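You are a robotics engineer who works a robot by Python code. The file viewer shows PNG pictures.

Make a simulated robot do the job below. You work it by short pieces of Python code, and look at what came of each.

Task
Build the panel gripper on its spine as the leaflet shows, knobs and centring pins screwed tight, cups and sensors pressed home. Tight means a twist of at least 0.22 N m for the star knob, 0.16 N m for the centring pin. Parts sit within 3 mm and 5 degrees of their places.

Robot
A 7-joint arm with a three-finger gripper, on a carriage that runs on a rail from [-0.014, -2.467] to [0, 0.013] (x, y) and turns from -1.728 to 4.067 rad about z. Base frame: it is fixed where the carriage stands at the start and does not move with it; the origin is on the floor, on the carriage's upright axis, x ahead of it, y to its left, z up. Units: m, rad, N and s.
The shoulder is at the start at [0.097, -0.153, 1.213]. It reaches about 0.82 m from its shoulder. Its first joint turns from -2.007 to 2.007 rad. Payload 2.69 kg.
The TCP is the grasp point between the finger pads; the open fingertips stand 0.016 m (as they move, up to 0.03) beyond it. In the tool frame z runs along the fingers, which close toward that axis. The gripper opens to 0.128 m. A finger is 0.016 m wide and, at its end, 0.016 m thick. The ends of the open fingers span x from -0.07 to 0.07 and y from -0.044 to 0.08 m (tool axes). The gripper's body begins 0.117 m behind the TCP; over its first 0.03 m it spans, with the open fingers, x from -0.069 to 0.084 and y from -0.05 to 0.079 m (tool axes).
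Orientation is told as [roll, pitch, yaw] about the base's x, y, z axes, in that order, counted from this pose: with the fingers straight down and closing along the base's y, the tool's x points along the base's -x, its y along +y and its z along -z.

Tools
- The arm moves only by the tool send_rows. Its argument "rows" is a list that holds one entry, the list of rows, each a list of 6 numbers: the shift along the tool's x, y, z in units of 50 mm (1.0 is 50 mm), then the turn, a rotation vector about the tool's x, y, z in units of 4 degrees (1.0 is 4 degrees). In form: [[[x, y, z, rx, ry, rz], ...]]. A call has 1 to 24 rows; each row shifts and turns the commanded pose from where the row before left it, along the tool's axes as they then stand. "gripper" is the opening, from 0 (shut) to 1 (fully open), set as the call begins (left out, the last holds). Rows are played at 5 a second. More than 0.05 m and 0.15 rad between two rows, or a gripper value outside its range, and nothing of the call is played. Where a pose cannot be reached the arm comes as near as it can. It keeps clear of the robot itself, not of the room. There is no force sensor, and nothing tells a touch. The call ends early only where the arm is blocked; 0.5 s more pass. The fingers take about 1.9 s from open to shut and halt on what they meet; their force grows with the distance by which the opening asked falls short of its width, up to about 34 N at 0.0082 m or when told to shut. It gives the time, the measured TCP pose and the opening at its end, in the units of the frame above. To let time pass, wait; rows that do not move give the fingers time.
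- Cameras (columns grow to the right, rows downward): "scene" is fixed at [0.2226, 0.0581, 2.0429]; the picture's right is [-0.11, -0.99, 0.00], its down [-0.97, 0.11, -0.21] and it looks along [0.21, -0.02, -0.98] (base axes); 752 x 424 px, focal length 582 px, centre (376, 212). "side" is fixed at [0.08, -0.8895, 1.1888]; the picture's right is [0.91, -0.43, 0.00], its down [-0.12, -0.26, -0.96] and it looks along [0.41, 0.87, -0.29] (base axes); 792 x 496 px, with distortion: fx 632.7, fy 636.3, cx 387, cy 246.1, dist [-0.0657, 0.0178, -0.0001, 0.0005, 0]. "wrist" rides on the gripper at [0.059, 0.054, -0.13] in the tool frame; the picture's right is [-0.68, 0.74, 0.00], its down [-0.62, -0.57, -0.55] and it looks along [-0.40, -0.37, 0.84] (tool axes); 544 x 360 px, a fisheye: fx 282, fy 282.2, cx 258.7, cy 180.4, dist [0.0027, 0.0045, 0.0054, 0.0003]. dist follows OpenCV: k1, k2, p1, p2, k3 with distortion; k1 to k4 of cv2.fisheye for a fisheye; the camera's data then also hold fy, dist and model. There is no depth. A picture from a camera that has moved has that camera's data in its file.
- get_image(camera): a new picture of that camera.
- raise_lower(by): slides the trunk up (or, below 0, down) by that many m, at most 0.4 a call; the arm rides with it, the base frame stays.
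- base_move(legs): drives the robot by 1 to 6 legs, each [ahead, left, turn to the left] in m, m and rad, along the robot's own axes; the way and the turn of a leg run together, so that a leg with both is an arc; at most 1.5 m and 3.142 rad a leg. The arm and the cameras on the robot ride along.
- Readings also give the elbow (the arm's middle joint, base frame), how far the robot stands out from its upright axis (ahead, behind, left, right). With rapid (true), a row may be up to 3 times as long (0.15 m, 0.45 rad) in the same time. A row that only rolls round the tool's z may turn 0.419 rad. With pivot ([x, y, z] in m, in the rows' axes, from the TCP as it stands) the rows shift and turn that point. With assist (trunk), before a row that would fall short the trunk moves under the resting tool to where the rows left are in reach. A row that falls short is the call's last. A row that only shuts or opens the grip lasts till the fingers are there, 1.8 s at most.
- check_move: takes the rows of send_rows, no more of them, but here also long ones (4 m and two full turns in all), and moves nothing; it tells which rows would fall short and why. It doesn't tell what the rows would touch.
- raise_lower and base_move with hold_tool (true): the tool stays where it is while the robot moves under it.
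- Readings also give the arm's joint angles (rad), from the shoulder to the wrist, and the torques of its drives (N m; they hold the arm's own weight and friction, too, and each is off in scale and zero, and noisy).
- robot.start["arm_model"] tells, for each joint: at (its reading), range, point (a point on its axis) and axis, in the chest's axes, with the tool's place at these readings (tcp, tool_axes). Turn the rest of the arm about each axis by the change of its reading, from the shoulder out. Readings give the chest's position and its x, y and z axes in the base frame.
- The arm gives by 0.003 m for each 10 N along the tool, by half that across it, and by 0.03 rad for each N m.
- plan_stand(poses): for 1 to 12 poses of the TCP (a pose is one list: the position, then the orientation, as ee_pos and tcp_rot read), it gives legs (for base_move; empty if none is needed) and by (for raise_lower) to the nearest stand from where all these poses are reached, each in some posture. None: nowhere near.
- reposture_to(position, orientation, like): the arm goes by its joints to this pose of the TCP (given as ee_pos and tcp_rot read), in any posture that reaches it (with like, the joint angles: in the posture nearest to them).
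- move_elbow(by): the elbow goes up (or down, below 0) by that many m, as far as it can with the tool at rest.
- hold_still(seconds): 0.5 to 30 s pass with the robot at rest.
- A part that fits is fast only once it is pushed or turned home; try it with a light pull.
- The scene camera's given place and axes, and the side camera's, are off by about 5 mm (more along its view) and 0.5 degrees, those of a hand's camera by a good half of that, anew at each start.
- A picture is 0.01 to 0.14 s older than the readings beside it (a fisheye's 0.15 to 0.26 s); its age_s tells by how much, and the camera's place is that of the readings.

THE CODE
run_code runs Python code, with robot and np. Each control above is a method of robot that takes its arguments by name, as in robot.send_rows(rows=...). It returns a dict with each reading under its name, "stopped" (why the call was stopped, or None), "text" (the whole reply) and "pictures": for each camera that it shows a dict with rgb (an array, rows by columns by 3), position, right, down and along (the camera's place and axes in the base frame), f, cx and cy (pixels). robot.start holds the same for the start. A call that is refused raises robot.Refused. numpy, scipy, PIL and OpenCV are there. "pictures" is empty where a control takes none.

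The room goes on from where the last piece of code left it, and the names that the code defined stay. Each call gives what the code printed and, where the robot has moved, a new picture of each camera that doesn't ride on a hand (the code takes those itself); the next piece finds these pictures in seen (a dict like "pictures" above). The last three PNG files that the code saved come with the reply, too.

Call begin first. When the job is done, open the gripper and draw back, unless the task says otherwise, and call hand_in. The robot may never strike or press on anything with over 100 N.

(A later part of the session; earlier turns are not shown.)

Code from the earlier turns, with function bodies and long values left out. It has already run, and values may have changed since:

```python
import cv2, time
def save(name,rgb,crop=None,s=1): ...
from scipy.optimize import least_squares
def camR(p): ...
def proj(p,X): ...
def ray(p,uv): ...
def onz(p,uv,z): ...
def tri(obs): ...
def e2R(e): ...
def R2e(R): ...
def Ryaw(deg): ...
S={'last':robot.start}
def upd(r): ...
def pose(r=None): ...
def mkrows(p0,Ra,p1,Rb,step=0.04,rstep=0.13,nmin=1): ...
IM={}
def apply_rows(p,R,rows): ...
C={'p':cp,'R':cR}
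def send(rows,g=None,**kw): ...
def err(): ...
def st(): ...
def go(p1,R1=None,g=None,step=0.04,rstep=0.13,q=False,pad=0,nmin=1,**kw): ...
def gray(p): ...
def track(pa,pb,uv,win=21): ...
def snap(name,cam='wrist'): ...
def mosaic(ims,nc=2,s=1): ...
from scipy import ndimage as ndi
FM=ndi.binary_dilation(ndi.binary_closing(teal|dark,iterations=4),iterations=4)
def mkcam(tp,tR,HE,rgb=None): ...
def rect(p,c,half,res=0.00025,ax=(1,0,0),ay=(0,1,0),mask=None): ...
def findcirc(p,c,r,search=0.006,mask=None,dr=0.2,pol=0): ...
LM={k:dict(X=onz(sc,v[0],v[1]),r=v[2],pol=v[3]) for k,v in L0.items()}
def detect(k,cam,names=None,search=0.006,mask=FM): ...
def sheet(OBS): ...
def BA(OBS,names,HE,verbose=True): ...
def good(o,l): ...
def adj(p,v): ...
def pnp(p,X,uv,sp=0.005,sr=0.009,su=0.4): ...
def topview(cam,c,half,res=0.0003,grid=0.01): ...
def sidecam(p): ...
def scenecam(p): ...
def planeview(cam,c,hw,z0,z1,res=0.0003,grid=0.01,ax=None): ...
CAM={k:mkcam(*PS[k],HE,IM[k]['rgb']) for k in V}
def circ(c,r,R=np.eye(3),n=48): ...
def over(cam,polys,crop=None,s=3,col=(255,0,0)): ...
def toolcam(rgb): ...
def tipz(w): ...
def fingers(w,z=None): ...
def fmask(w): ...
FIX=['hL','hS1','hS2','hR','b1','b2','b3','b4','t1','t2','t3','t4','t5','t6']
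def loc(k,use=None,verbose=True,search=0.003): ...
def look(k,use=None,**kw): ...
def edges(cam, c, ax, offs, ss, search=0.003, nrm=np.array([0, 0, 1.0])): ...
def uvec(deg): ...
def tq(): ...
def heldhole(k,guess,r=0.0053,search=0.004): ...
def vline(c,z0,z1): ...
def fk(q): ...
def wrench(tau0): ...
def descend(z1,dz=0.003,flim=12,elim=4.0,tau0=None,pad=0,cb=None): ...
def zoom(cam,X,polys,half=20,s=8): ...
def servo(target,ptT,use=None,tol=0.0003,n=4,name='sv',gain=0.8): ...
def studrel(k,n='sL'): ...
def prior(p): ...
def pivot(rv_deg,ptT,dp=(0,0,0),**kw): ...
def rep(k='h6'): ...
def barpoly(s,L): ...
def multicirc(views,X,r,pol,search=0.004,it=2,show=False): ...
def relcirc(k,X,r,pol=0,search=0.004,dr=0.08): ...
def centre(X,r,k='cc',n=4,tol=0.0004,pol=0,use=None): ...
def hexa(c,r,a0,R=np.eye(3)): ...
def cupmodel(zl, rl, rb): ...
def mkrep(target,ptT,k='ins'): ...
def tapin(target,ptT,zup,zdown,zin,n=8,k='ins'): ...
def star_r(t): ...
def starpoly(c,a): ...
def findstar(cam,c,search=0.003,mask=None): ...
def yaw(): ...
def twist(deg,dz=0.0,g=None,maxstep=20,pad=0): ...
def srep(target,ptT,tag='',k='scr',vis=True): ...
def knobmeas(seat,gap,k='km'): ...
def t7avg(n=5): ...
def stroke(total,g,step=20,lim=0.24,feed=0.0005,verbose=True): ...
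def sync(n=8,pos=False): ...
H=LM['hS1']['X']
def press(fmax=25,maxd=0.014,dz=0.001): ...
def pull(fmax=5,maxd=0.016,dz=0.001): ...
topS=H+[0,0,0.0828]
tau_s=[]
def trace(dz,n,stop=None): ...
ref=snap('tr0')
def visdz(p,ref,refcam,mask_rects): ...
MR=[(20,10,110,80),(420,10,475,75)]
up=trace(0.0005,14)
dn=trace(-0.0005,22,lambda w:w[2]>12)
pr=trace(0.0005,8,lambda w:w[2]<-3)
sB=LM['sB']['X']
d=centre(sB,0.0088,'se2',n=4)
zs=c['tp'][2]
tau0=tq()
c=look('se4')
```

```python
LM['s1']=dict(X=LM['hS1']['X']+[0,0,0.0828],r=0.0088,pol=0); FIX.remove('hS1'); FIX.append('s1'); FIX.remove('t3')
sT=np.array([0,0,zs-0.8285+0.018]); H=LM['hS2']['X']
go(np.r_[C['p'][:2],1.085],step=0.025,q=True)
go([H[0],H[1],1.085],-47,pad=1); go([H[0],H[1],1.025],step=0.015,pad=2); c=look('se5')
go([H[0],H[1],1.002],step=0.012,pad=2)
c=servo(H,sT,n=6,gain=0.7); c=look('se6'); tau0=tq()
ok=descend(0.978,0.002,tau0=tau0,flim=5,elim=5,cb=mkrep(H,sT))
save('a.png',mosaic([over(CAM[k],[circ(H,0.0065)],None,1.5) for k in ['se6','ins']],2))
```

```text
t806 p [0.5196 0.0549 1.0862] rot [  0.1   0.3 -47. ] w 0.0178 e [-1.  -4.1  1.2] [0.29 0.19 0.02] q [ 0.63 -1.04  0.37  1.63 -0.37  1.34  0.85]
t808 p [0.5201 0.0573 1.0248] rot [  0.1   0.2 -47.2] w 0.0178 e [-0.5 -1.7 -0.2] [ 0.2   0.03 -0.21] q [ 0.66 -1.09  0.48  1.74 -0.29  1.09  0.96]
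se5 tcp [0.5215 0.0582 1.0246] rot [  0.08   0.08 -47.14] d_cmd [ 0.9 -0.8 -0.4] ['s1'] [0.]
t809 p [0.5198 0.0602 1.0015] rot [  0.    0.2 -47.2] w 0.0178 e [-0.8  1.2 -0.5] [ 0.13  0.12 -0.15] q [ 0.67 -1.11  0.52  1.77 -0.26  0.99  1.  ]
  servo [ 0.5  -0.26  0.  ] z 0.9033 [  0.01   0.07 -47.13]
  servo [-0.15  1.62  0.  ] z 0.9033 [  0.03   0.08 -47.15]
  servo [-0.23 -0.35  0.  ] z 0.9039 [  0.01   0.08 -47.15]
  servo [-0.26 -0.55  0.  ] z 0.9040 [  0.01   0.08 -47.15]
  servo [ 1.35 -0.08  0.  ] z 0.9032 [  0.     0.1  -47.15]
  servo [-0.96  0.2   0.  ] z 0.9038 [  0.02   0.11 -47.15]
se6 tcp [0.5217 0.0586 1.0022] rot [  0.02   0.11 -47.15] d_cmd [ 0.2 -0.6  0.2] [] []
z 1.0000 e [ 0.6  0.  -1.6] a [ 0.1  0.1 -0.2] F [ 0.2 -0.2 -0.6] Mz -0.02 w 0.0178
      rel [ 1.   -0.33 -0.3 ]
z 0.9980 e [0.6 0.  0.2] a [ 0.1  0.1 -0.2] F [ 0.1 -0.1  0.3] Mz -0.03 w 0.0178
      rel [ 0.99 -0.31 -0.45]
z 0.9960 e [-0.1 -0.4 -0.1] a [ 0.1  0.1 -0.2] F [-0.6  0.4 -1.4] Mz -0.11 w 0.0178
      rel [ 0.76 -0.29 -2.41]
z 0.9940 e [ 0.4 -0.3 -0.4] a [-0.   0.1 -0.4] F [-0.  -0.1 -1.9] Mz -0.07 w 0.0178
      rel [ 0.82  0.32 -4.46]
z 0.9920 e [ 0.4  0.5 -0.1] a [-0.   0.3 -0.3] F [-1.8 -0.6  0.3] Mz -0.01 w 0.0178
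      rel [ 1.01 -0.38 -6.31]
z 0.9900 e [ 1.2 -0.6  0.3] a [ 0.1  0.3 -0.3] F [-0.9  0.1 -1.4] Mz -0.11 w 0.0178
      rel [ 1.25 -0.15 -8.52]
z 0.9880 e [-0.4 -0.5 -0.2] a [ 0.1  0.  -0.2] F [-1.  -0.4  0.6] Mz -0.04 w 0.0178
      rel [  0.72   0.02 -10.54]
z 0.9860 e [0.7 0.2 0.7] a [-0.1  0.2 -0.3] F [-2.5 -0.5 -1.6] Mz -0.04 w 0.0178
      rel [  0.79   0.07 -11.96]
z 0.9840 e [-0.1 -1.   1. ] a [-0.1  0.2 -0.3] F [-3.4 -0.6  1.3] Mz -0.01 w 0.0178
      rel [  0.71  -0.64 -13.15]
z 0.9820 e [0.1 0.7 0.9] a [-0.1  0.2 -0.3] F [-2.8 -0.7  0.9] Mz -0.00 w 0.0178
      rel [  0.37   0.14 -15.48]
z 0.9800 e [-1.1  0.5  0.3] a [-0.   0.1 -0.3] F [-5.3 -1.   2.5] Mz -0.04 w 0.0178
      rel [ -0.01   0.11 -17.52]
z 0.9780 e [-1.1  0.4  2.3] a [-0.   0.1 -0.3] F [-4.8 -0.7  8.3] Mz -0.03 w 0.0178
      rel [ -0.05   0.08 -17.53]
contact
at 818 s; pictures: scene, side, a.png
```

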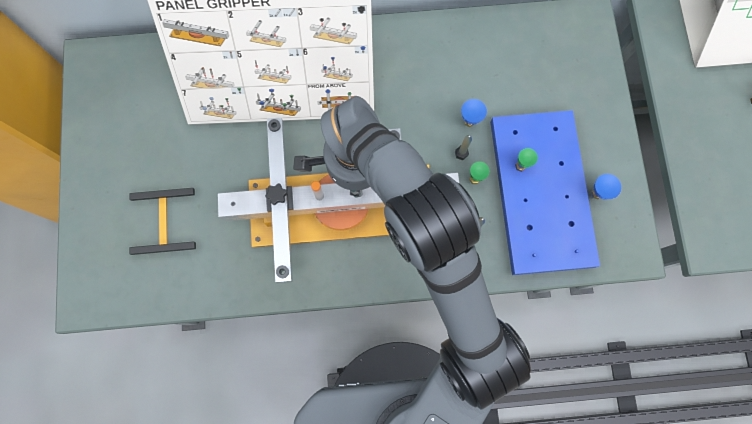

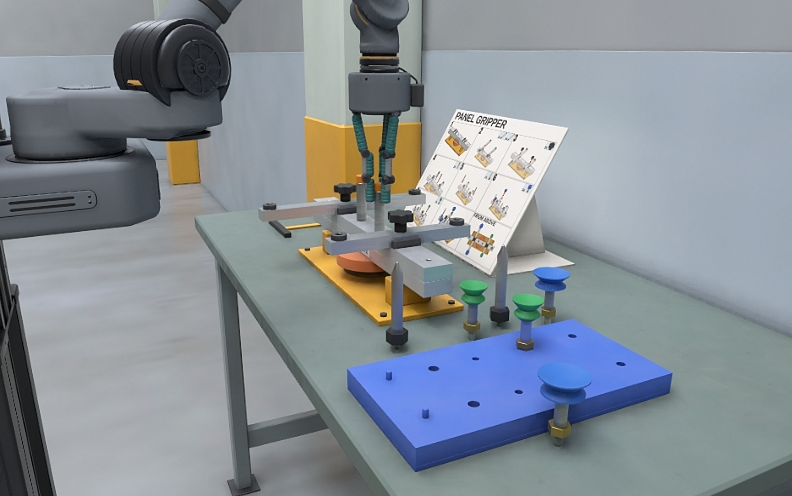

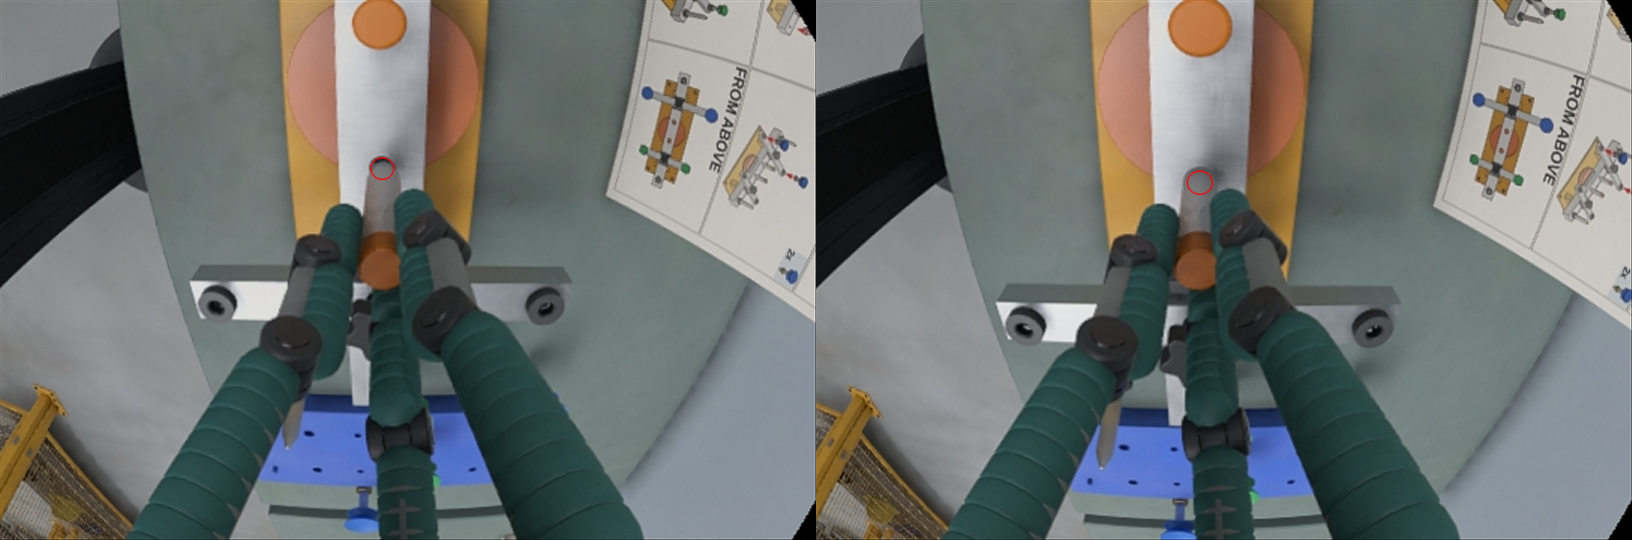

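```python
go(C['p']+[-0.001,0,0],q=True)
press(21,dz=0.0015); z1=S['last']['ee_pos'][2]
go(np.r_[C['p'][:2],0.9795],q=True,step=0.003)
held=pull(3.6,0.005,0.0005); print('held',held,'moved',S['last']['ee_pos'][2]-z1)
go(np.r_[C['p'][:2],0.975],q=True,step=0.003); print(wrench(tau0)); go(np.r_[C['p'][:2],0.979],q=True,step=0.003); print(wrench(tau0))
send([[0]*6]*3,0.145); send([[0]*6]*3,0.36)
go(np.r_[C['p'][:2],1.05],step=0.015,q=True); send([[0]*6]*2,0.9)
vs=[]
for i,(dx,dy,y) in enumerate([(0,0.0,-47),(0.0,0.0,40),(0,0.0,130)]):
    go([H[0]+dx,H[1]+dy,1.045],y,pad=2,q=True); look('sn%d'%i,[n for n in FIX if n!='hS2']); vs.append('sn%d'%i)
X,e,vis=multicirc(vs,H+[0,0,0.083],0.0088,0); print(X-H,e)
LM['s2']=dict(X=X,r=0.0088,pol=0); FIX.remove('hS2'); FIX.append('s2')
snap('ks','side'); save('b.png',mosaic([planeview(sidecam(IM['ks']),h,0.04,0.88,1.0,0.0002) for h in (LM['hS1']['X'],H)],2))
```

```text
cz 0.9765 z 0.9803 ez 3.8 F [-1.9 -1.8 13.4] w 0.0178
  cz 0.9750 z 0.9803 ez 5.3 F [-2.6 -1.6 14.2] w 0.0178
  cz 0.9735 z 0.9803 ez 6.8 F [-2.  -0.5 16.4] w 0.0178
  cz 0.9720 z 0.9803 ez 8.3 F [-2.  -1.2 21.3] w 0.0178
  up cz 0.9800 z 0.9803 ez 0.3 F [-3.4 -1.1  4.8]
  up cz 0.9805 z 0.9803 ez -0.2 F [-3.5 -0.5  1.1]
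  up cz 0.9810 z 0.9803 ez -0.7 F [-1.3 -0.2 -1.6]
  up cz 0.9815 z 0.9803 ez -1.2 F [-0.7 -0.8 -1.1]
  up cz 0.9820 z 0.9803 ez -1.7 F [-1.7  0.  -4.1]
held True moved 0.0
[-1.4573 -0.0068 14.6494 -0.05  ]
[-0.5118  1.4158  3.2331 -0.085 ]
sn0 tcp [0.5214 0.0598 1.0451] rot [  0.17   0.02 -47.29] d_cmd [0.8 0.8 0.1] ['hR', 's1'] [0.2 0.1]
sn1 tcp [0.5207 0.0584 1.0458] rot [ 0.01  0.09 39.76] d_cmd [ 0.1 -0.6  0.8] ['hL', 'hR', 'b4'] [0.1 0.1 0. ]
sn2 tcp [0.5223 0.058  1.045 ] rot [  0.02  -0.15 129.84] d_cmd [ 1.7 -1.  -0. ] ['s1'] [0.]
[ 0.0003 -0.0001  0.0829] [array([ 0.4, -0.4]), array([-0.7,  0. ]), array([0.4, 0.3])]
at 836 s; pictures: scene, side, b.png
```

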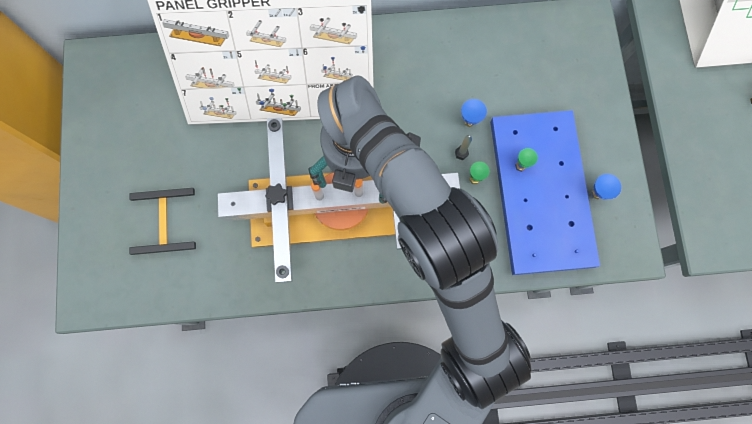

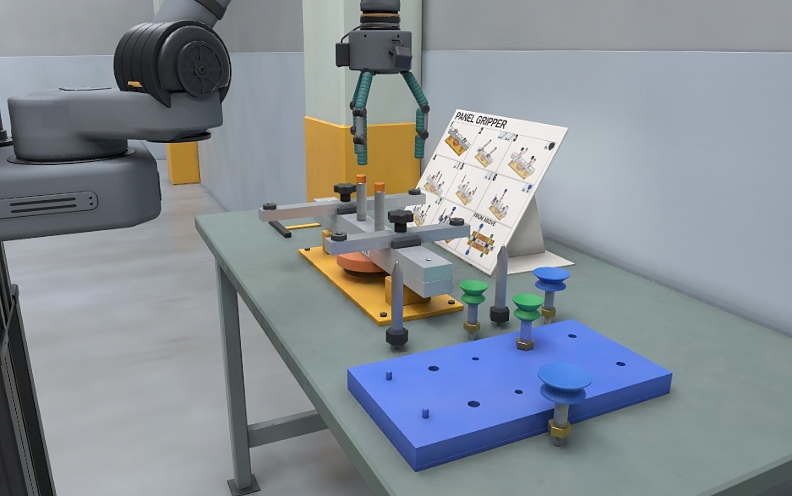

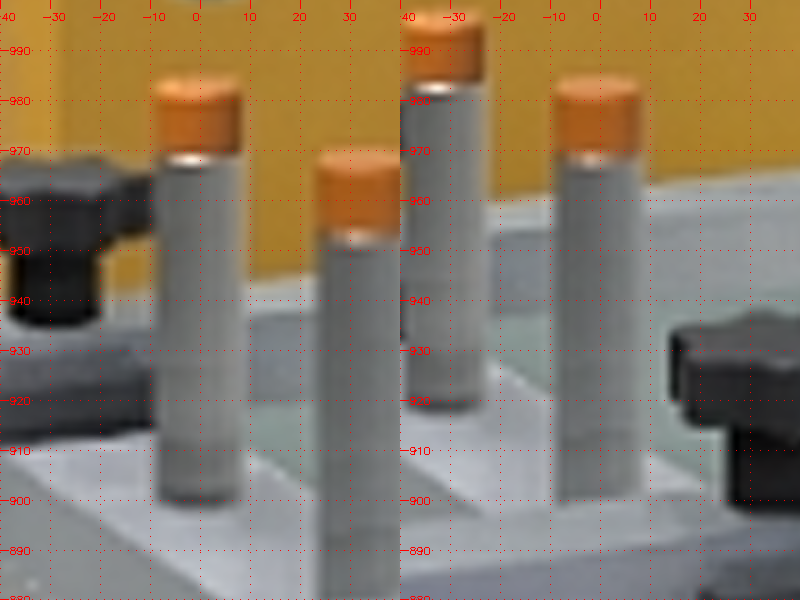

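```python
from scipy.optimize import minimize
from scipy.spatial import ConvexHull
def hexhull(cam,x,y,z0,z1,rc,a,up=1):
    P=np.vstack([hexa([x,y,z0],rc,a)[:6],hexa([x,y,z1],rc,a)[:6]]); uv=proj(cam,P); return uv[ConvexHull(uv).vertices]
def findhex(cam,c,z0,z1,rc=0.0153,occ=((0.0095,0.1),),search=0.003,mask=None,fitr=False,pol=1,a0=None,col=None):
    img=cam['rgb'].astype(np.float32); f=np.log(img.sum(-1)+40) if col is None else col(img)
    f=ndi.gaussian_filter(f,0.6); gy,gx=np.gradient(f); h,w=f.shape
    M=np.zeros((h,w),np.uint8); sg=np.sign(z1-z0)
    for r,L in occ:
        uv=proj(cam,np.vstack([circ([c[0],c[1],z1+sg*(0 if np.isscalar(L) else L[0])],r),circ([c[0],c[1],z1+sg*(L if np.isscalar(L) else L[1])],r)])); cv2.fillConvexPoly(M,cv2.convexHull(np.round(uv).astype(np.int32)),1)
    M=ndi.binary_dilation(M,iterations=1)
    if mask is not None: M=M|mask
    def score(v):
        Hh=hexhull(cam,c[0]+v[0]*1e-3,c[1]+v[1]*1e-3,z0,z1,rc+(v[3]*1e-3 if len(v)>3 else 0),v[2]*4)
        A=Hh; B=np.roll(Hh,-1,0); D=B-A; L=np.linalg.norm(D,axis=1); N=np.stack([D[:,1],-D[:,0]],1)/L[:,None]
        t=np.linspace(0.08,0.92,8); Pp=A[:,None]+t[None,:,None]*D[:,None]; co=[Pp[...,1],Pp[...,0]]
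        W=(1-ndi.map_coordinates(M.astype(np.float32),co,order=1,cval=1))*L[:,None]
        g=pol*(ndi.map_coordinates(gx,co,order=1)*N[:,:1]+ndi.map_coordinates(gy,co,order=1)*N[:,1:])
        return (g*W).sum()/(W.sum()+20)
    s=search*1000; Mf=M
    cand=[(score([x,y,a/4]),x,y,a/4) for x in np.arange(-s,s+.1,1) for y in np.arange(-s,s+.1,1) for a in (range(0,60,10) if a0 is None else [a0])]
    b=np.array(max(cand)[1:]+((0,) if fitr else ()))
    r=minimize(lambda v:-score(v),b,method='Nelder-Mead',options=dict(initial_simplex=b+np.vstack([np.zeros(len(b)),0.5*np.eye(len(b))]),xatol=0.02))
    return np.array([c[0]+r.x[0]*1e-3,c[1]+r.x[1]*1e-3]),(r.x[2]*4)%60,-r.fun,rc+(r.x[3]*1e-3 if fitr else 0)
ims=[]
for n,c0,vs in [('P2',[0.4372,-0.1778],['v17','v23','v22','v6','v5','v16','v20']),('P1',[0.6092,-0.1756],['v14','v15','v16','v6','v12','v4'])]:
    for k in vs:
        r=findhex(CAM[k],c0,0.810,0.827,mask=FM,fitr=True); print(n,k,r)
        ims.append(zoom(CAM[k],[*r[0],0.82],[hexa([*r[0],0.81],r[3],r[1]),hexa([*r[0],0.827],r[3],r[1])],25,5))
save('a.png',mosaic(ims,7))
```

```text
P2 v17 (array([ 0.4363, -0.1771]), np.float64(36.29687025287274), np.float64(0.19998739765198414), np.float64(0.0155034231535736))
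P2 v23 (array([ 0.4376, -0.1776]), np.float64(35.994878142746224), np.float64(0.1871625639492406), np.float64(0.01578733422669878))
P2 v22 (array([ 0.4371, -0.1759]), np.float64(40.136422573483785), np.float64(0.25814652129837407), np.float64(0.015107459224435318))
P2 v6 (array([ 0.4363, -0.1788]), np.float64(36.223477743122835), np.float64(0.24752169382962108), np.float64(0.015291817072944101))
P2 v5 (array([ 0.4359, -0.1782]), np.float64(39.430213933500696), np.float64(0.20585777858886703), np.float64(0.015318906235948095))
P2 v16 (array([ 0.4352, -0.1772]), np.float64(35.122190620255196), np.float64(0.26635411697771194), np.float64(0.015010760796441175))
P2 v20 (array([ 0.4382, -0.1764]), np.float64(35.543291130866706), np.float64(0.24987304707310937), np.float64(0.015550550190996262))
P1 v14 (array([ 0.6106, -0.1746]), np.float64(2.3286995153317314), np.float64(0.21111769270534017), np.float64(0.01542783868043042))
P1 v15 (array([ 0.6102, -0.1748]), np.float64(3.1706010522073784), np.float64(0.16801789198463346), np.float64(0.01552350224630795))
P1 v16 (array([ 0.6097, -0.1742]), np.float64(5.172896676594286), np.float64(0.14539603038862872), np.float64(0.01581612861400758))
P1 v6 (array([ 0.6111, -0.1759]), np.float64(5.797407974921775), np.float64(0.2854475001445629), np.float64(0.015122712279082379))
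P1 v12 (array([ 0.6114, -0.1756]), np.float64(4.050797409521093), np.float64(0.28451594316075), np.float64(0.015121859194306798))
P1 v4 (array([ 0.61  , -0.1761]), np.float64(2.668885476548823), np.float64(0.24402654391424422), np.float64(0.015257859439458213))
at 836 s; pictures: a.png
```

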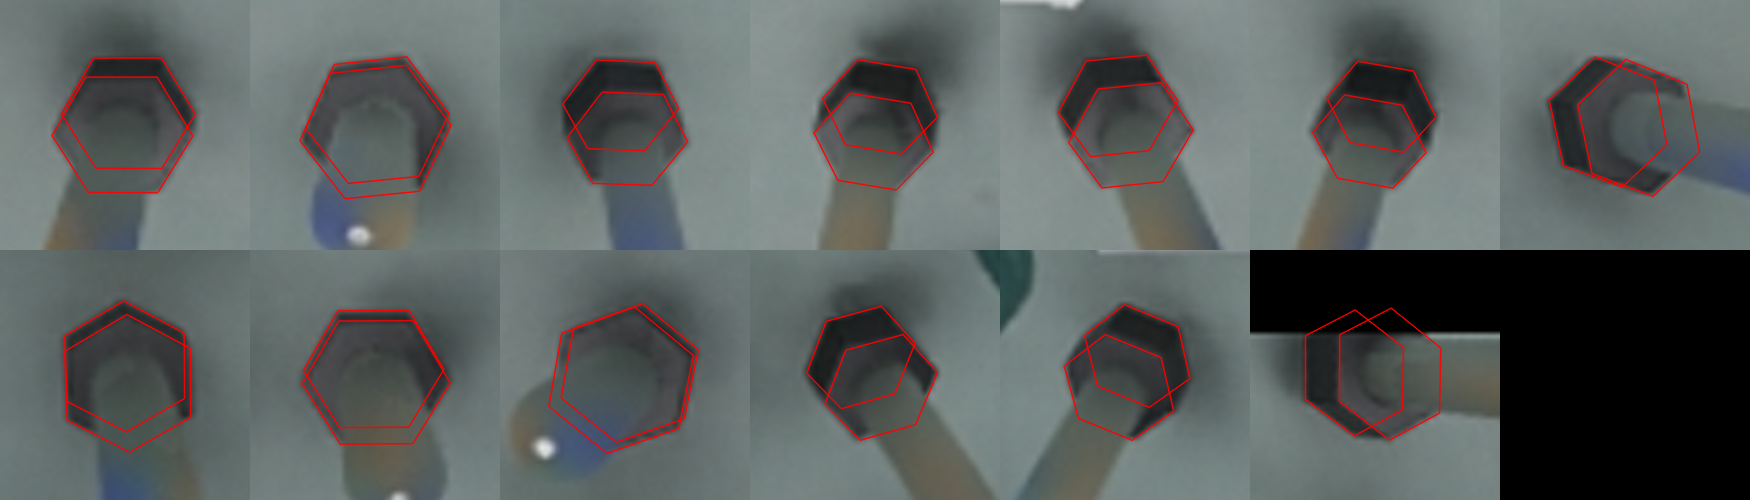

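```python
def centrehex(c0,k,n=4,tol=0.0004,z0=0.812,z1=0.828,**kw):
    for i in range(n):
        c=look(k,verbose=False); xy,a,s,_=findhex(c,c0,z0,z1,0.0155,mask=c['mask'],**kw)
        t=(0.86-c['tp'][2])/c['tR'][2,2]; ax=c['tp']+t*c['tR'][:,2]; d=xy-ax[:2]
        print('  hex',xy,'a %.1f s %.2f'%(a,s),'d',(d*1000).round(2),'z %.4f'%c['tp'][2])
        if s<0.1: return None,xy,a
        if np.linalg.norm(d)<tol or i==n-1: break
        go(C['p']+0.75*np.r_[d,0],q=True,pad=2)
    return d,xy,a
P2=np.array([0.4370,-0.1772]); P1=np.array([0.6102,-0.1747])
go([0.47,-0.06,1.05],20,g=0.36,q=True); go([*P2,1.03],0,pad=1); go([*P2,0.97],step=0.02,pad=2)
d,xy,a=centrehex(P2,'pn1',n=3,tol=0.0008)
assert d is not None and np.linalg.norm(xy-P2)<0.002
go(np.r_[C['p'][:2],0.91],step=0.012,pad=2)
d,xy,a=centrehex(P2,'pn2',n=3,tol=0.0008)
assert d is not None and np.linalg.norm(xy-P2)<0.002
go(np.r_[C['p'][:2],0.869],step=0.01,pad=2)
d,xy,a=centrehex(P2,'pn3',n=4)
snap('ks','side')
def pinpoly(xy,a,z=0.8): return [hexa([*xy,z+0.012],0.0155,a),hexa([*xy,z+0.028],0.0155,a),circ([*xy,z+0.108],0.008),np.array([[*xy,z+0.126]])]
save('a.png',mosaic([over(CAM[k],pinpoly(xy,a),(180,60,360,300),3) for k in ['pn1','pn2','pn3']],3))
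save('b.png',planeview(sidecam(IM['ks']),[*P2,0],0.05,0.79,0.95,0.0002))
```

```text
t841 p [ 0.4352 -0.1784  1.0281] rot [-0.1 -0.1 -0.3] w 0.0465 e [-1.8 -1.2 -1.9] [-0.11 -0.11 -0.29] q [ 1.13 -1.01  0.29  2.04 -0.25  0.95 -0.36]
t842 p [ 0.4341 -0.1782  0.9693] rot [-0.2 -0.1 -0.2] w 0.0465 e [-2.9 -1.  -0.7] [-0.17 -0.11 -0.23] q [ 1.14 -1.03  0.44  2.12 -0.18  0.68 -0.28]
  hex [ 0.4373 -0.1779] a 36.8 s 0.23 d [2.53 1.74] z 0.9680
  hex [ 0.4373 -0.178 ] a 36.8 s 0.22 d [-0.73 -0.16] z 0.9688
t844 p [ 0.4384 -0.1749  0.9111] rot [-0.2 -0.1 -0.2] w 0.0465 e [-0.5  1.   1.1] [-0.17 -0.11 -0.23] q [ 1.21 -1.12  0.63  2.1  -0.13  0.47 -0.2 ]
  hex [ 0.4373 -0.178 ] a 36.6 s 0.24 d [ 0.26 -2.64] z 0.9108
  hex [ 0.4374 -0.178 ] a 36.6 s 0.24 d [0.01 0.67] z 0.9103
t847 p [ 0.4382 -0.1761  0.8685] rot [-0.2 -0.1 -0.2] w 0.0465 e [-0.9  1.8 -0.5] [-0.17 -0.11 -0.23] q [ 1.22 -1.13  0.77  2.09 -0.09  0.33 -0.16]
  hex [ 0.4372 -0.178 ] a 36.4 s 0.24 d [-0.84 -0.4 ] z 0.8675
  hex [ 0.4372 -0.1781] a 36.1 s 0.23 d [ 0.91 -0.63] z 0.8676
  hex [ 0.4372 -0.1778] a 37.3 s 0.23 d [-0.29  0.78] z 0.8673
  hex [ 0.4373 -0.178 ] a 36.5 s 0.23 d [-0.11 -0.44] z 0.8686
at 849 s; pictures: scene, side, a.png, b.png
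```

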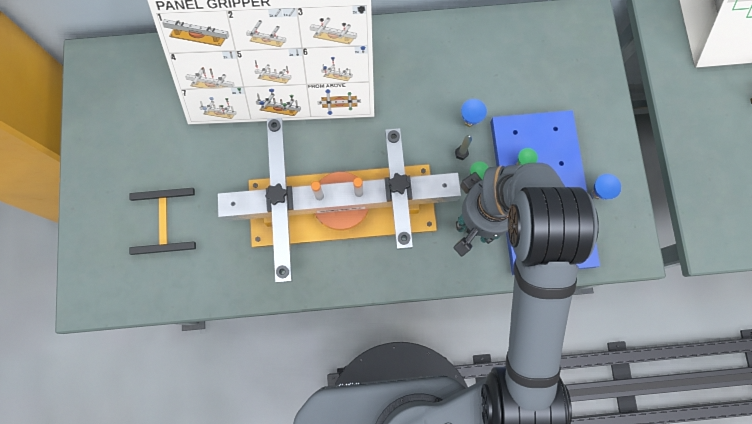

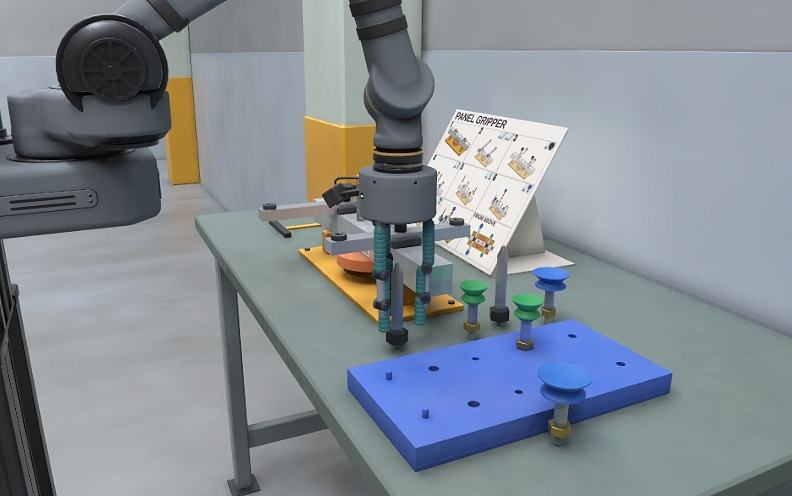

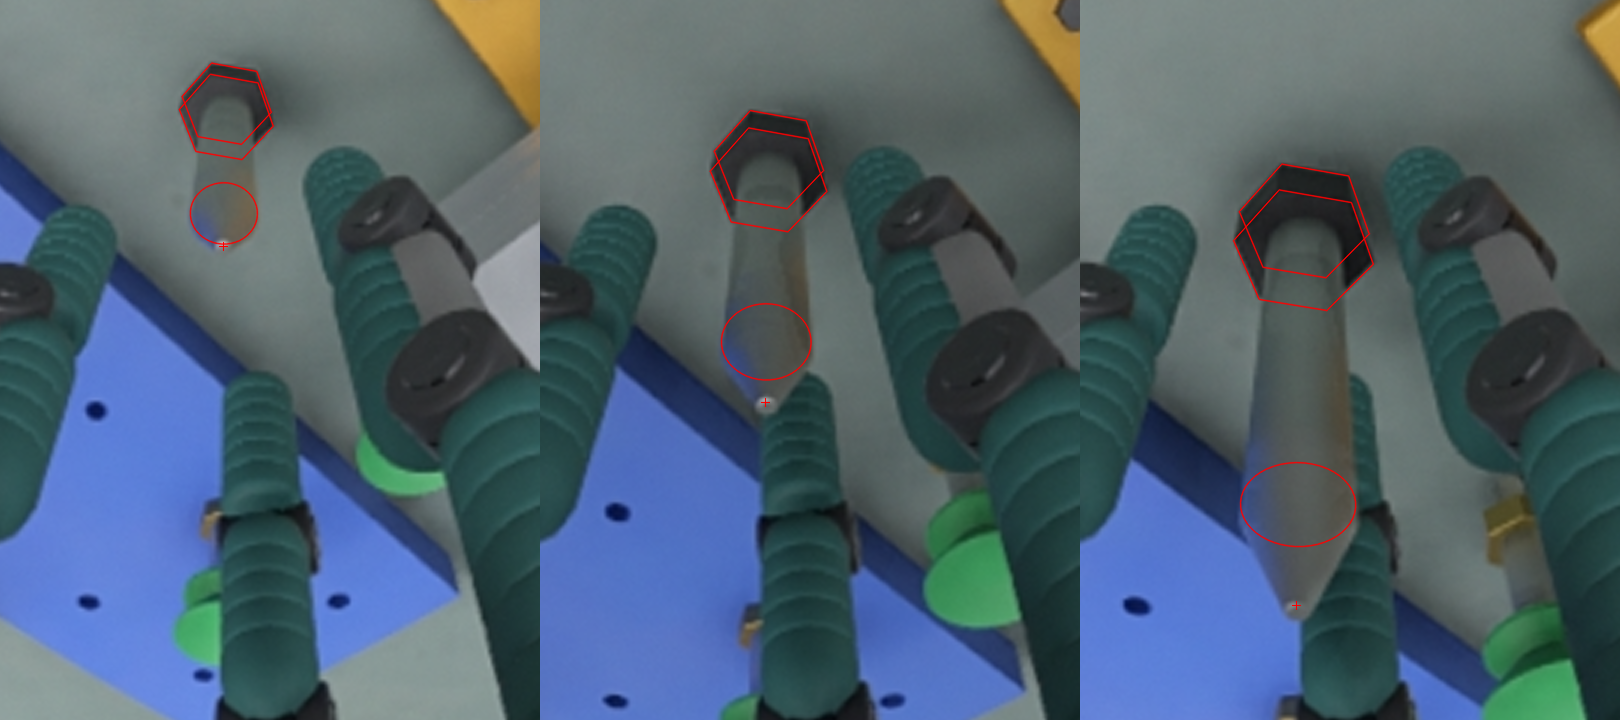

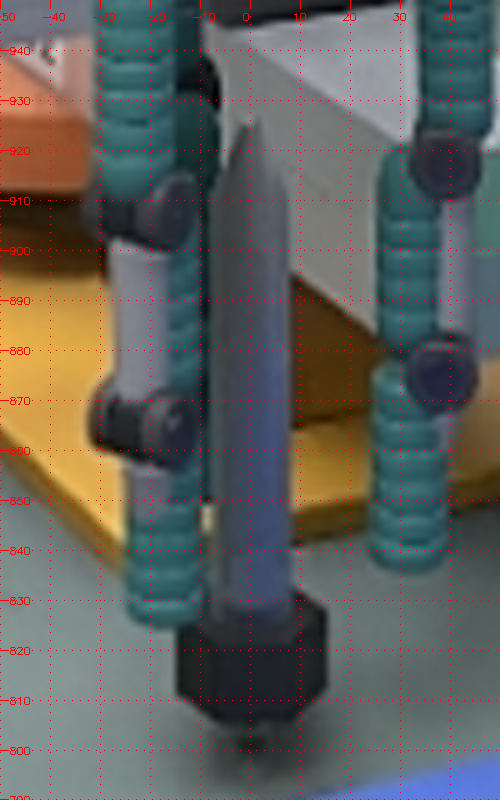

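```python
for g in [0.2,0.15,0.11,0.0]:
    send([[0]*6]*3,g)
st(); c=look('pn4'); zp=c['tp'][2]
go(C['p']+[0,0,0.03],step=0.006,pad=2)
c=look('pn5'); snap('ks','side')
pT=np.array([0,0,zp-0.8]); print(pT)
def pintool(zt): return [circ([0,0,zt-0.012],0.0155),circ([0,0,zt-0.028],0.0155),circ([0,0,zt-0.108],0.008),np.array([[0,0,zt-0.1265]])]
save('a.png',mosaic([over(toolcam(IM[k]['rgb']),pintool(pT[2]),(180,60,360,300),3) for k in ['pn4','pn5']],3))
save('b.png',planeview(sidecam(IM['ks']),c['tp'],0.04,0.80,0.93,0.00015))
```

```text
t853 p [ 0.4378 -0.177   0.868 ] rot [-0.2 -0.1 -0.2] w 0.0157 e [-1.1  1.1 -1. ] [-0.17 -0.11 -0.23] q [ 1.21 -1.12  0.76  2.09 -0.09  0.33 -0.16]
pn4 tcp [ 0.4374 -0.1774  0.8681] rot [-0.09 -0.05 -0.15] d_cmd [-1.5  0.6 -0.9] ['b4'] [0.]
t855 p [ 0.4375 -0.1792  0.8969] rot [-0.2  0.  -0.2] w 0.0157 e [-1.4 -1.1 -2.1] [-0.17  0.   -0.23] q [ 1.2  -1.1   0.67  2.1  -0.12  0.43 -0.2 ]
pn5 tcp [ 0.4378 -0.1792  0.8981] rot [-0.08 -0.   -0.11] d_cmd [-1.2 -1.2 -0.9] ['hR', 'b4'] [0.1 0.1]
[0.     0.     0.0681]
at 855 s; pictures: scene, side, a.png, b.png
```

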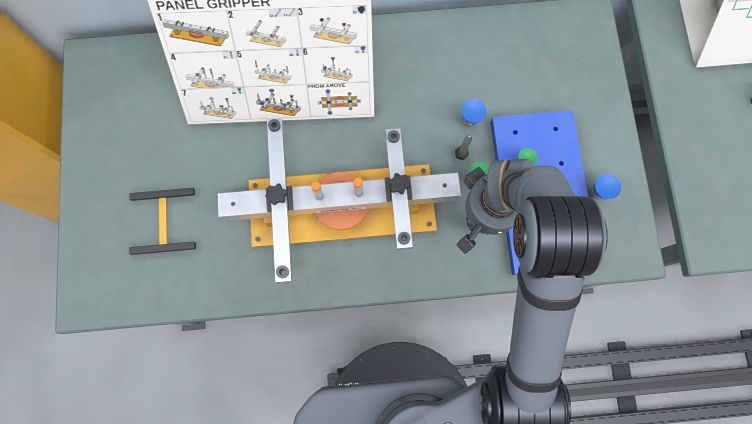

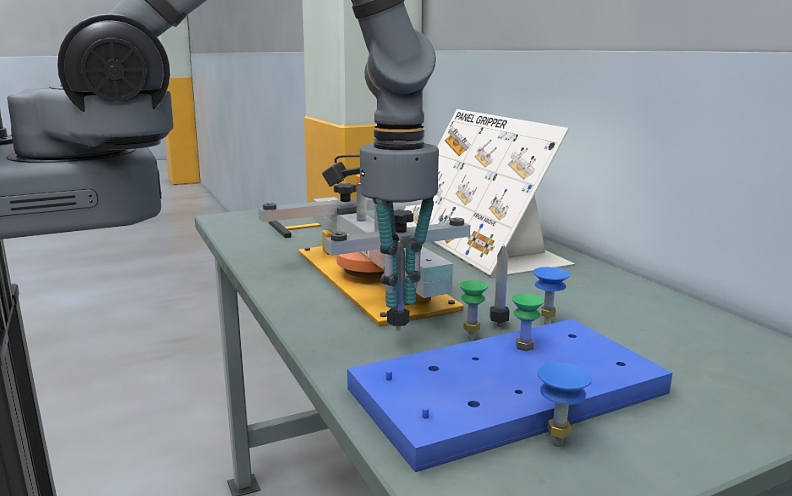

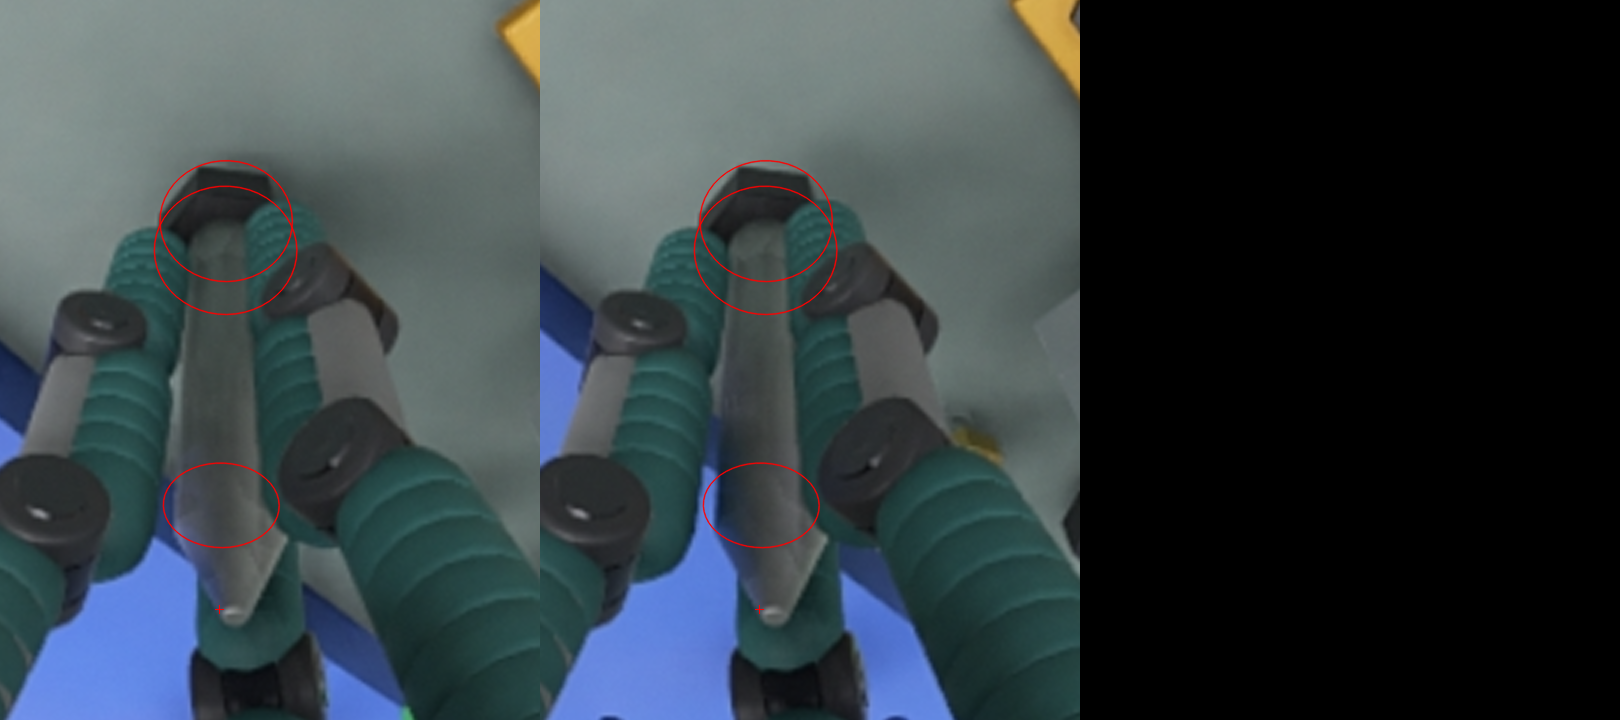

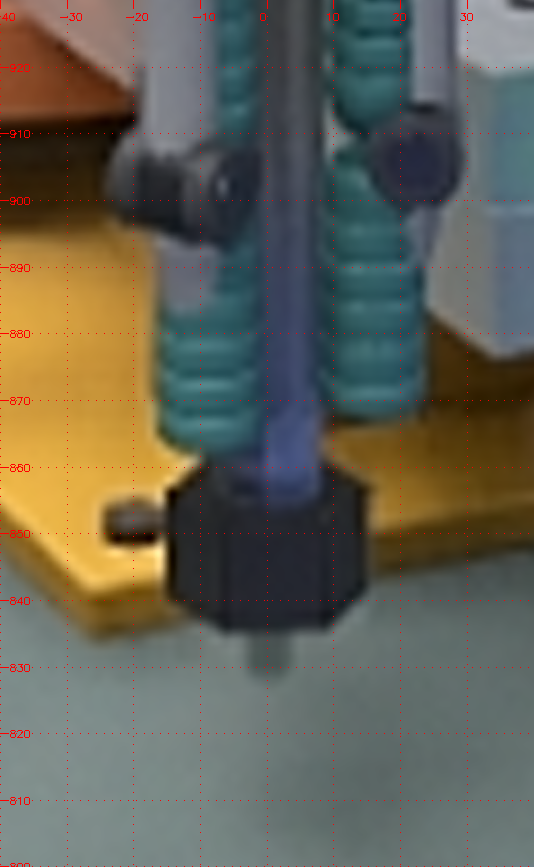

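```python
H=LM['hL']['X']
go(np.r_[C['p'][:2],1.09],step=0.025,q=True)
go([0.46,0.1,1.09],80,q=True); go([H[0],H[1],1.09],170,pad=1); go([H[0],H[1],1.01],step=0.02,pad=2); c=look('pn6')
go([H[0],H[1],0.973],step=0.012,pad=2)
c=servo(H,pT,n=6,gain=0.7); c=look('pn7'); tau0=tq(); snap('ks','side')
ok=descend(0.954,0.0015,tau0=tau0,flim=4.5,elim=5,cb=mkrep(H,pT))
save('a.png',mosaic([over(CAM[k],[circ(H,0.0046)],None,1.5) for k in ['pn6','ins']],2))
save('b.png',planeview(sidecam(IM['ks']),H,0.04,0.88,1.0,0.0002))
```

```text
t862 p [0.5234 0.3135 1.0876] rot [ -0.2   0.1 169.7] w 0.0157 e [ 1.1 -0.6 -2.4] [ 0.21 -0.15 -0.29] q [ 0.05 -0.86  0.68  1.09 -0.49  1.63 -2.64]
t864 p [0.523  0.3124 1.0088] rot [ -0.1   0.2 169.7] w 0.0157 e [ 0.7 -1.7 -1.2] [ 0.08 -0.19 -0.35] q [ 0.18 -1.01  0.8   1.18 -0.39  1.37 -2.51]
pn6 tcp [0.5235 0.3115 1.0089] rot [ -0.07   0.08 169.63] d_cmd [ 1.2 -2.6 -1.1] ['b1'] [0.1]
t865 p [0.525  0.3139 0.9736] rot [ -0.1   0.2 169.8] w 0.0157 e [ 2.7 -0.2  0.6] [ 0.08 -0.19 -0.23] q [ 0.2  -1.04  0.87  1.21 -0.35  1.25 -2.47]
  servo [-2.4   0.82  0.  ] z 0.9059 [ -0.06   0.06 169.83]
  servo [-0.65 -0.61  0.  ] z 0.9042 [ -0.06   0.1  169.84]
  servo [0.25 0.13 0.  ] z 0.9052 [ -0.01   0.06 169.84]
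pn7 tcp [0.5219 0.314  0.9733] rot [ -0.01   0.06 169.84] d_cmd [ 1.8 -0.3  0.3] ['b1'] [0.]
z 0.9715 e [ 2.2  1.3 -0.6] a [-0.  -0.2 -0.2] F [-0.5 -0.5  1.1] Mz 0.09 w 0.0157
      rel [-0.1  -0.12  3.09]
z 0.9700 e [ 2.8  1.2 -1.6] a [-0.  -0.2 -0.3] F [-0.3 -0.7  1.7] Mz 0.05 w 0.0157
      rel [0.07 0.24 0.5 ]
z 0.9685 e [ 1.2  0.2 -0.2] a [ 0.1 -0.2 -0.3] F [-0.1 -0.6  1.3] Mz 0.05 w 0.0157
      rel [ 0.05  0.09 -0.32]
z 0.9670 e [ 2.3 -0.1 -1.5] a [-0.  -0.1 -0.3] F [-0.7 -0.2  0.9] Mz 0.06 w 0.0157
      rel [-0.16 -0.82 -2.19]
z 0.9655 e [ 1.3 -0.3 -0.1] a [ 0.1 -0.2 -0.3] F [ 0.5 -0.1  0.3] Mz 0.00 w 0.0157
      rel [-0.08  0.28 -3.06]
z 0.9640 e [ 1.6  0.1 -0.8] a [-0.  -0.2 -0.3] F [-0.1 -1.3  1.7] Mz 0.01 w 0.0157
      rel [-0.68  0.08 -5.17]
z 0.9625 e [ 0.4 -0.1 -0.8] a [-0.  -0.2 -0.3] F [1.2 0.1 0.1] Mz -0.02 w 0.0157
      rel [-0.34  0.29 -6.5 ]
z 0.9610 e [ 0.4 -0.1  0.7] a [-0.  -0.2 -0.3] F [ 1.4 -0.8  5.3] Mz 0.08 w 0.0157
      rel [ 0.01 -0.13 -6.54]
contact
at 871 s; pictures: scene, side, a.png, b.png
```

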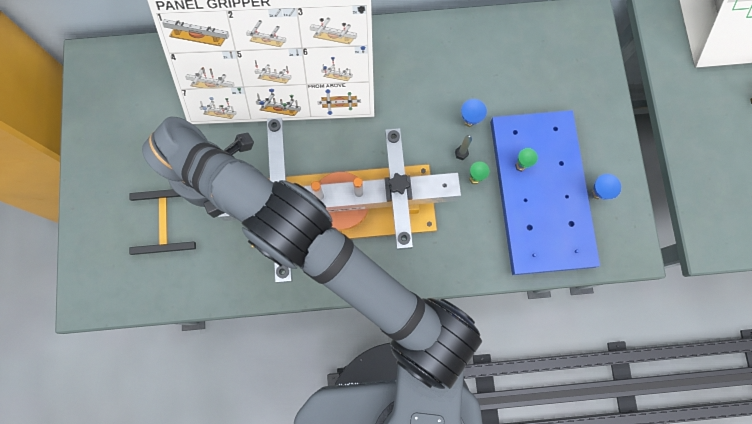

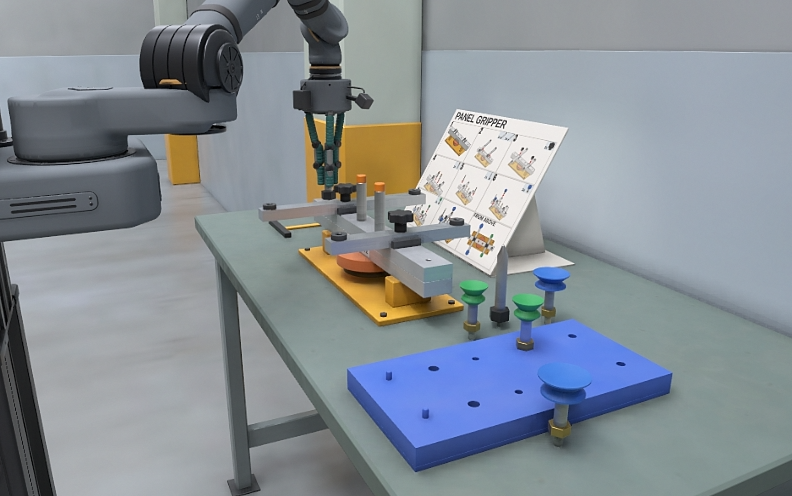

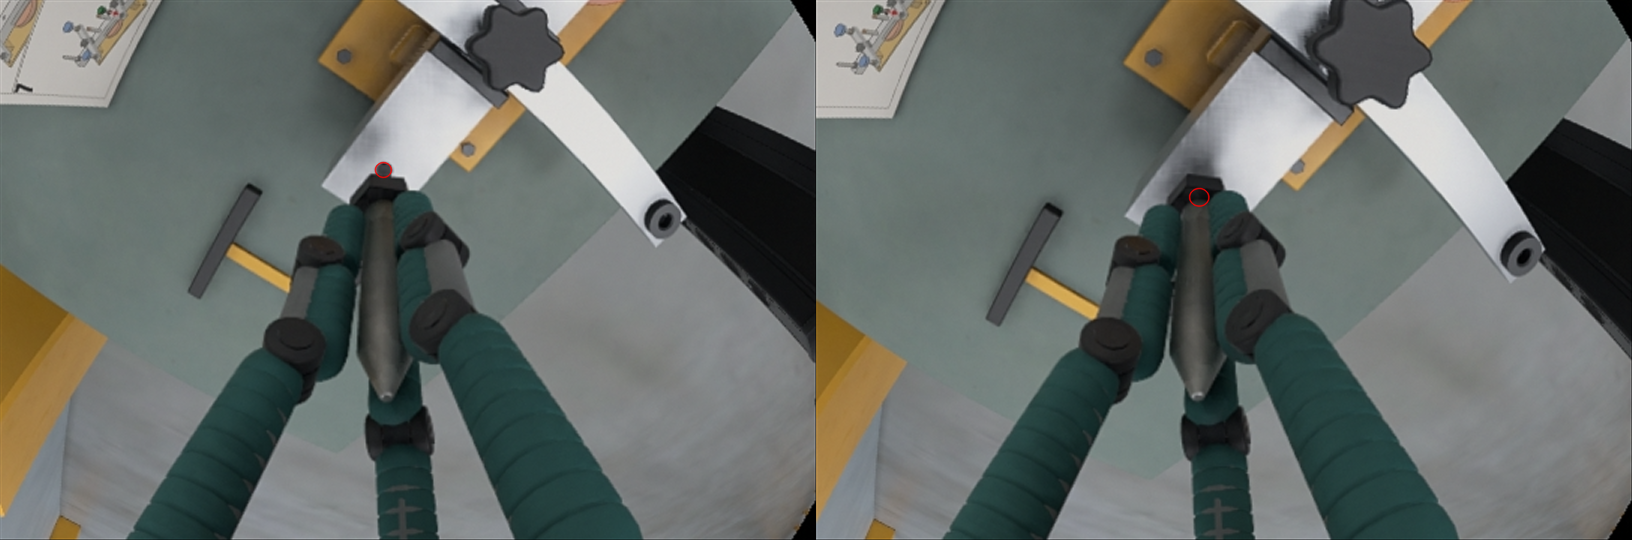

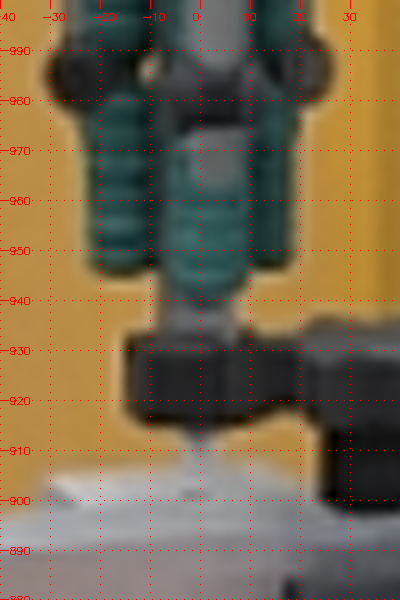

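```python
snap('pa','side')
done,hit=stroke(300,None,lim=0.22)
snap('pb','side'); z1=S['last']['ee_pos'][2]; cz=C['p'][2]
held=pull(4,0.007,0.001); print('held',held,'moved',S['last']['ee_pos'][2]-z1)
go(np.r_[C['p'][:2],cz+0.0005],q=True,step=0.003); print(wrench(tau0))
save('b.png',mosaic([planeview(sidecam(IM[k]),H,0.04,0.88,1.0,0.0002) for k in ['pa','pb']],2))
```

```text
stroke 300 dz -0.40 z 0.9613 e [ 1.6 -0.1  1.3] Fz 6.3 w 0.0157 0.0157 q7 2.763 t7 [ 0.1   0.12  0.08  0.07  0.12  0.08  0.14 -0.02  0.08  0.11 -0.04  0.12  0.13  0.01  0.11]
  up cz 0.9610 z 0.9613 ez 0.3 F [ 2.6 -0.   4. ]
  up cz 0.9620 z 0.9613 ez -0.7 F [1.4 0.3 2.2]
  up cz 0.9630 z 0.9613 ez -1.7 F [ 0.7  0.5 -4.2]
held True moved 0.0
[ 0.8548 -0.8749  3.5976  0.1085]
at 882 s; pictures: scene, side, b.png
```

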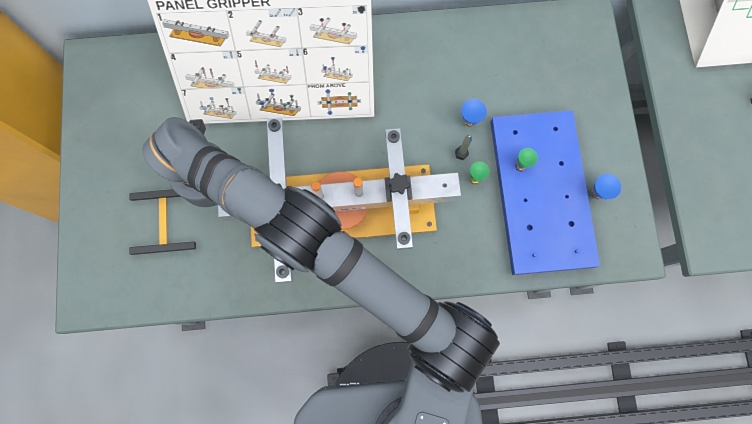

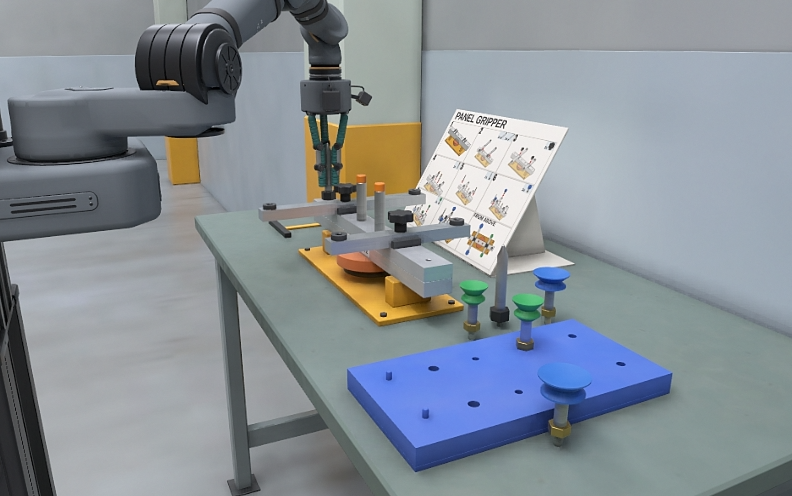

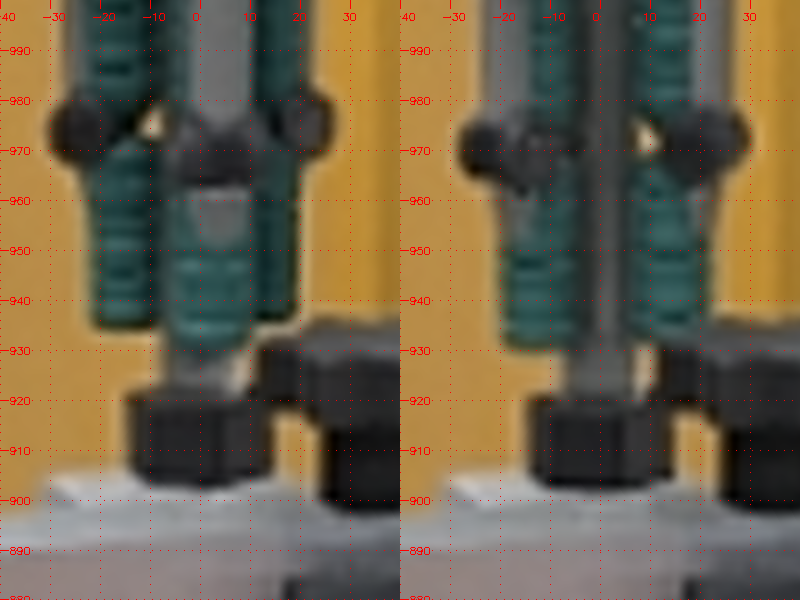

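```python
def pinrun(H,nst,tag):
    ks=[]
    for s_ in range(nst):
        send([[0]*6]*2,0.27); twist(-300,pad=1)
        c=look('pk',verbose=False); snap(tag+str(s_),'side'); ks.append(tag+str(s_))
        d=H-c['tp']; print('  tcp',c['tp'],'d',(d[:2]*1000).round(1),findhex(c,H[:2],H[2]+0.004-0.001*s_,H[2]+0.020-0.001*s_,0.0155,mask=c['mask'],search=0.001)[:3])
        done,hit=stroke(300,0.07,step=20 if s_<3 else 10,lim=0.21)
        if hit: break
    return ks,hit
ks,hit=pinrun(H,5,'pl')
save('b.png',mosaic([planeview(sidecam(IM[k]),H,0.03,0.88,0.96,0.0002) for k in ks],5))
```

```text
tcp [0.5223 0.3136 0.9598] d [-0.1  0.6] (array([0.5216, 0.3141]), np.float64(27.824537817382538), np.float64(0.3018139098654007))
stroke 300 dz -1.60 z 0.9586 e [ 1.2  0.4 -0.9] Fz -3.2 w 0.016 0.016 q7 2.777 t7 [0.06 0.06 0.   0.15 0.   0.09 0.07 0.02 0.08 0.11 0.09 0.08 0.09 0.09 0.05]
  tcp [0.5215 0.3138 0.9593] d [0.8 0.3] (array([0.5208, 0.3127]), np.float64(29.224263534478972), np.float64(0.27279173177839233))
stroke 300 dz -0.20 z 0.9590 e [ 1.7 -0.1  0.5] Fz 2.2 w 0.0158 0.0154 q7 2.782 t7 [ 0.01  0.09  0.1   0.12  0.05  0.04 -0.01  0.    0.1   0.1   0.14  0.02 -0.02  0.05  0.09]
  tcp [0.5221 0.3131 0.9577] d [0.2 1.1] (array([0.5211, 0.3134]), np.float64(30.36162246497026), np.float64(0.2912503195312856))
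stroke 300 dz -2.30 z 0.9558 e [ 1.4  0.4 -1.7] Fz -2.6 w 0.0158 0.0161 q7 2.784 t7 [0.02 0.06 0.04 0.11 0.06 0.   0.07 0.11 0.13 0.13 0.04 0.11 0.05 0.01 0.12]
  tcp [0.5224 0.3132 0.9572] d [-0.1  0.9] (array([0.5219, 0.314 ]), np.float64(31.571158030322728), np.float64(0.29951544801891267))
stroke 240 dz 0.00 z 0.9567 e [ 1.7 -0.9 -0.3] Fz -3.1 w 0.0157 0.0157 q7 1.731 t7 [0.11 0.11 0.12 0.1  0.1  0.09 0.11 0.06 0.1  0.13 0.12 0.05 0.1  0.1  0.08 0.01 0.11 0.04 0.12 0.11 0.11 0.16 0.2  0.26]
at 956 s; pictures: scene, side, b.png
```

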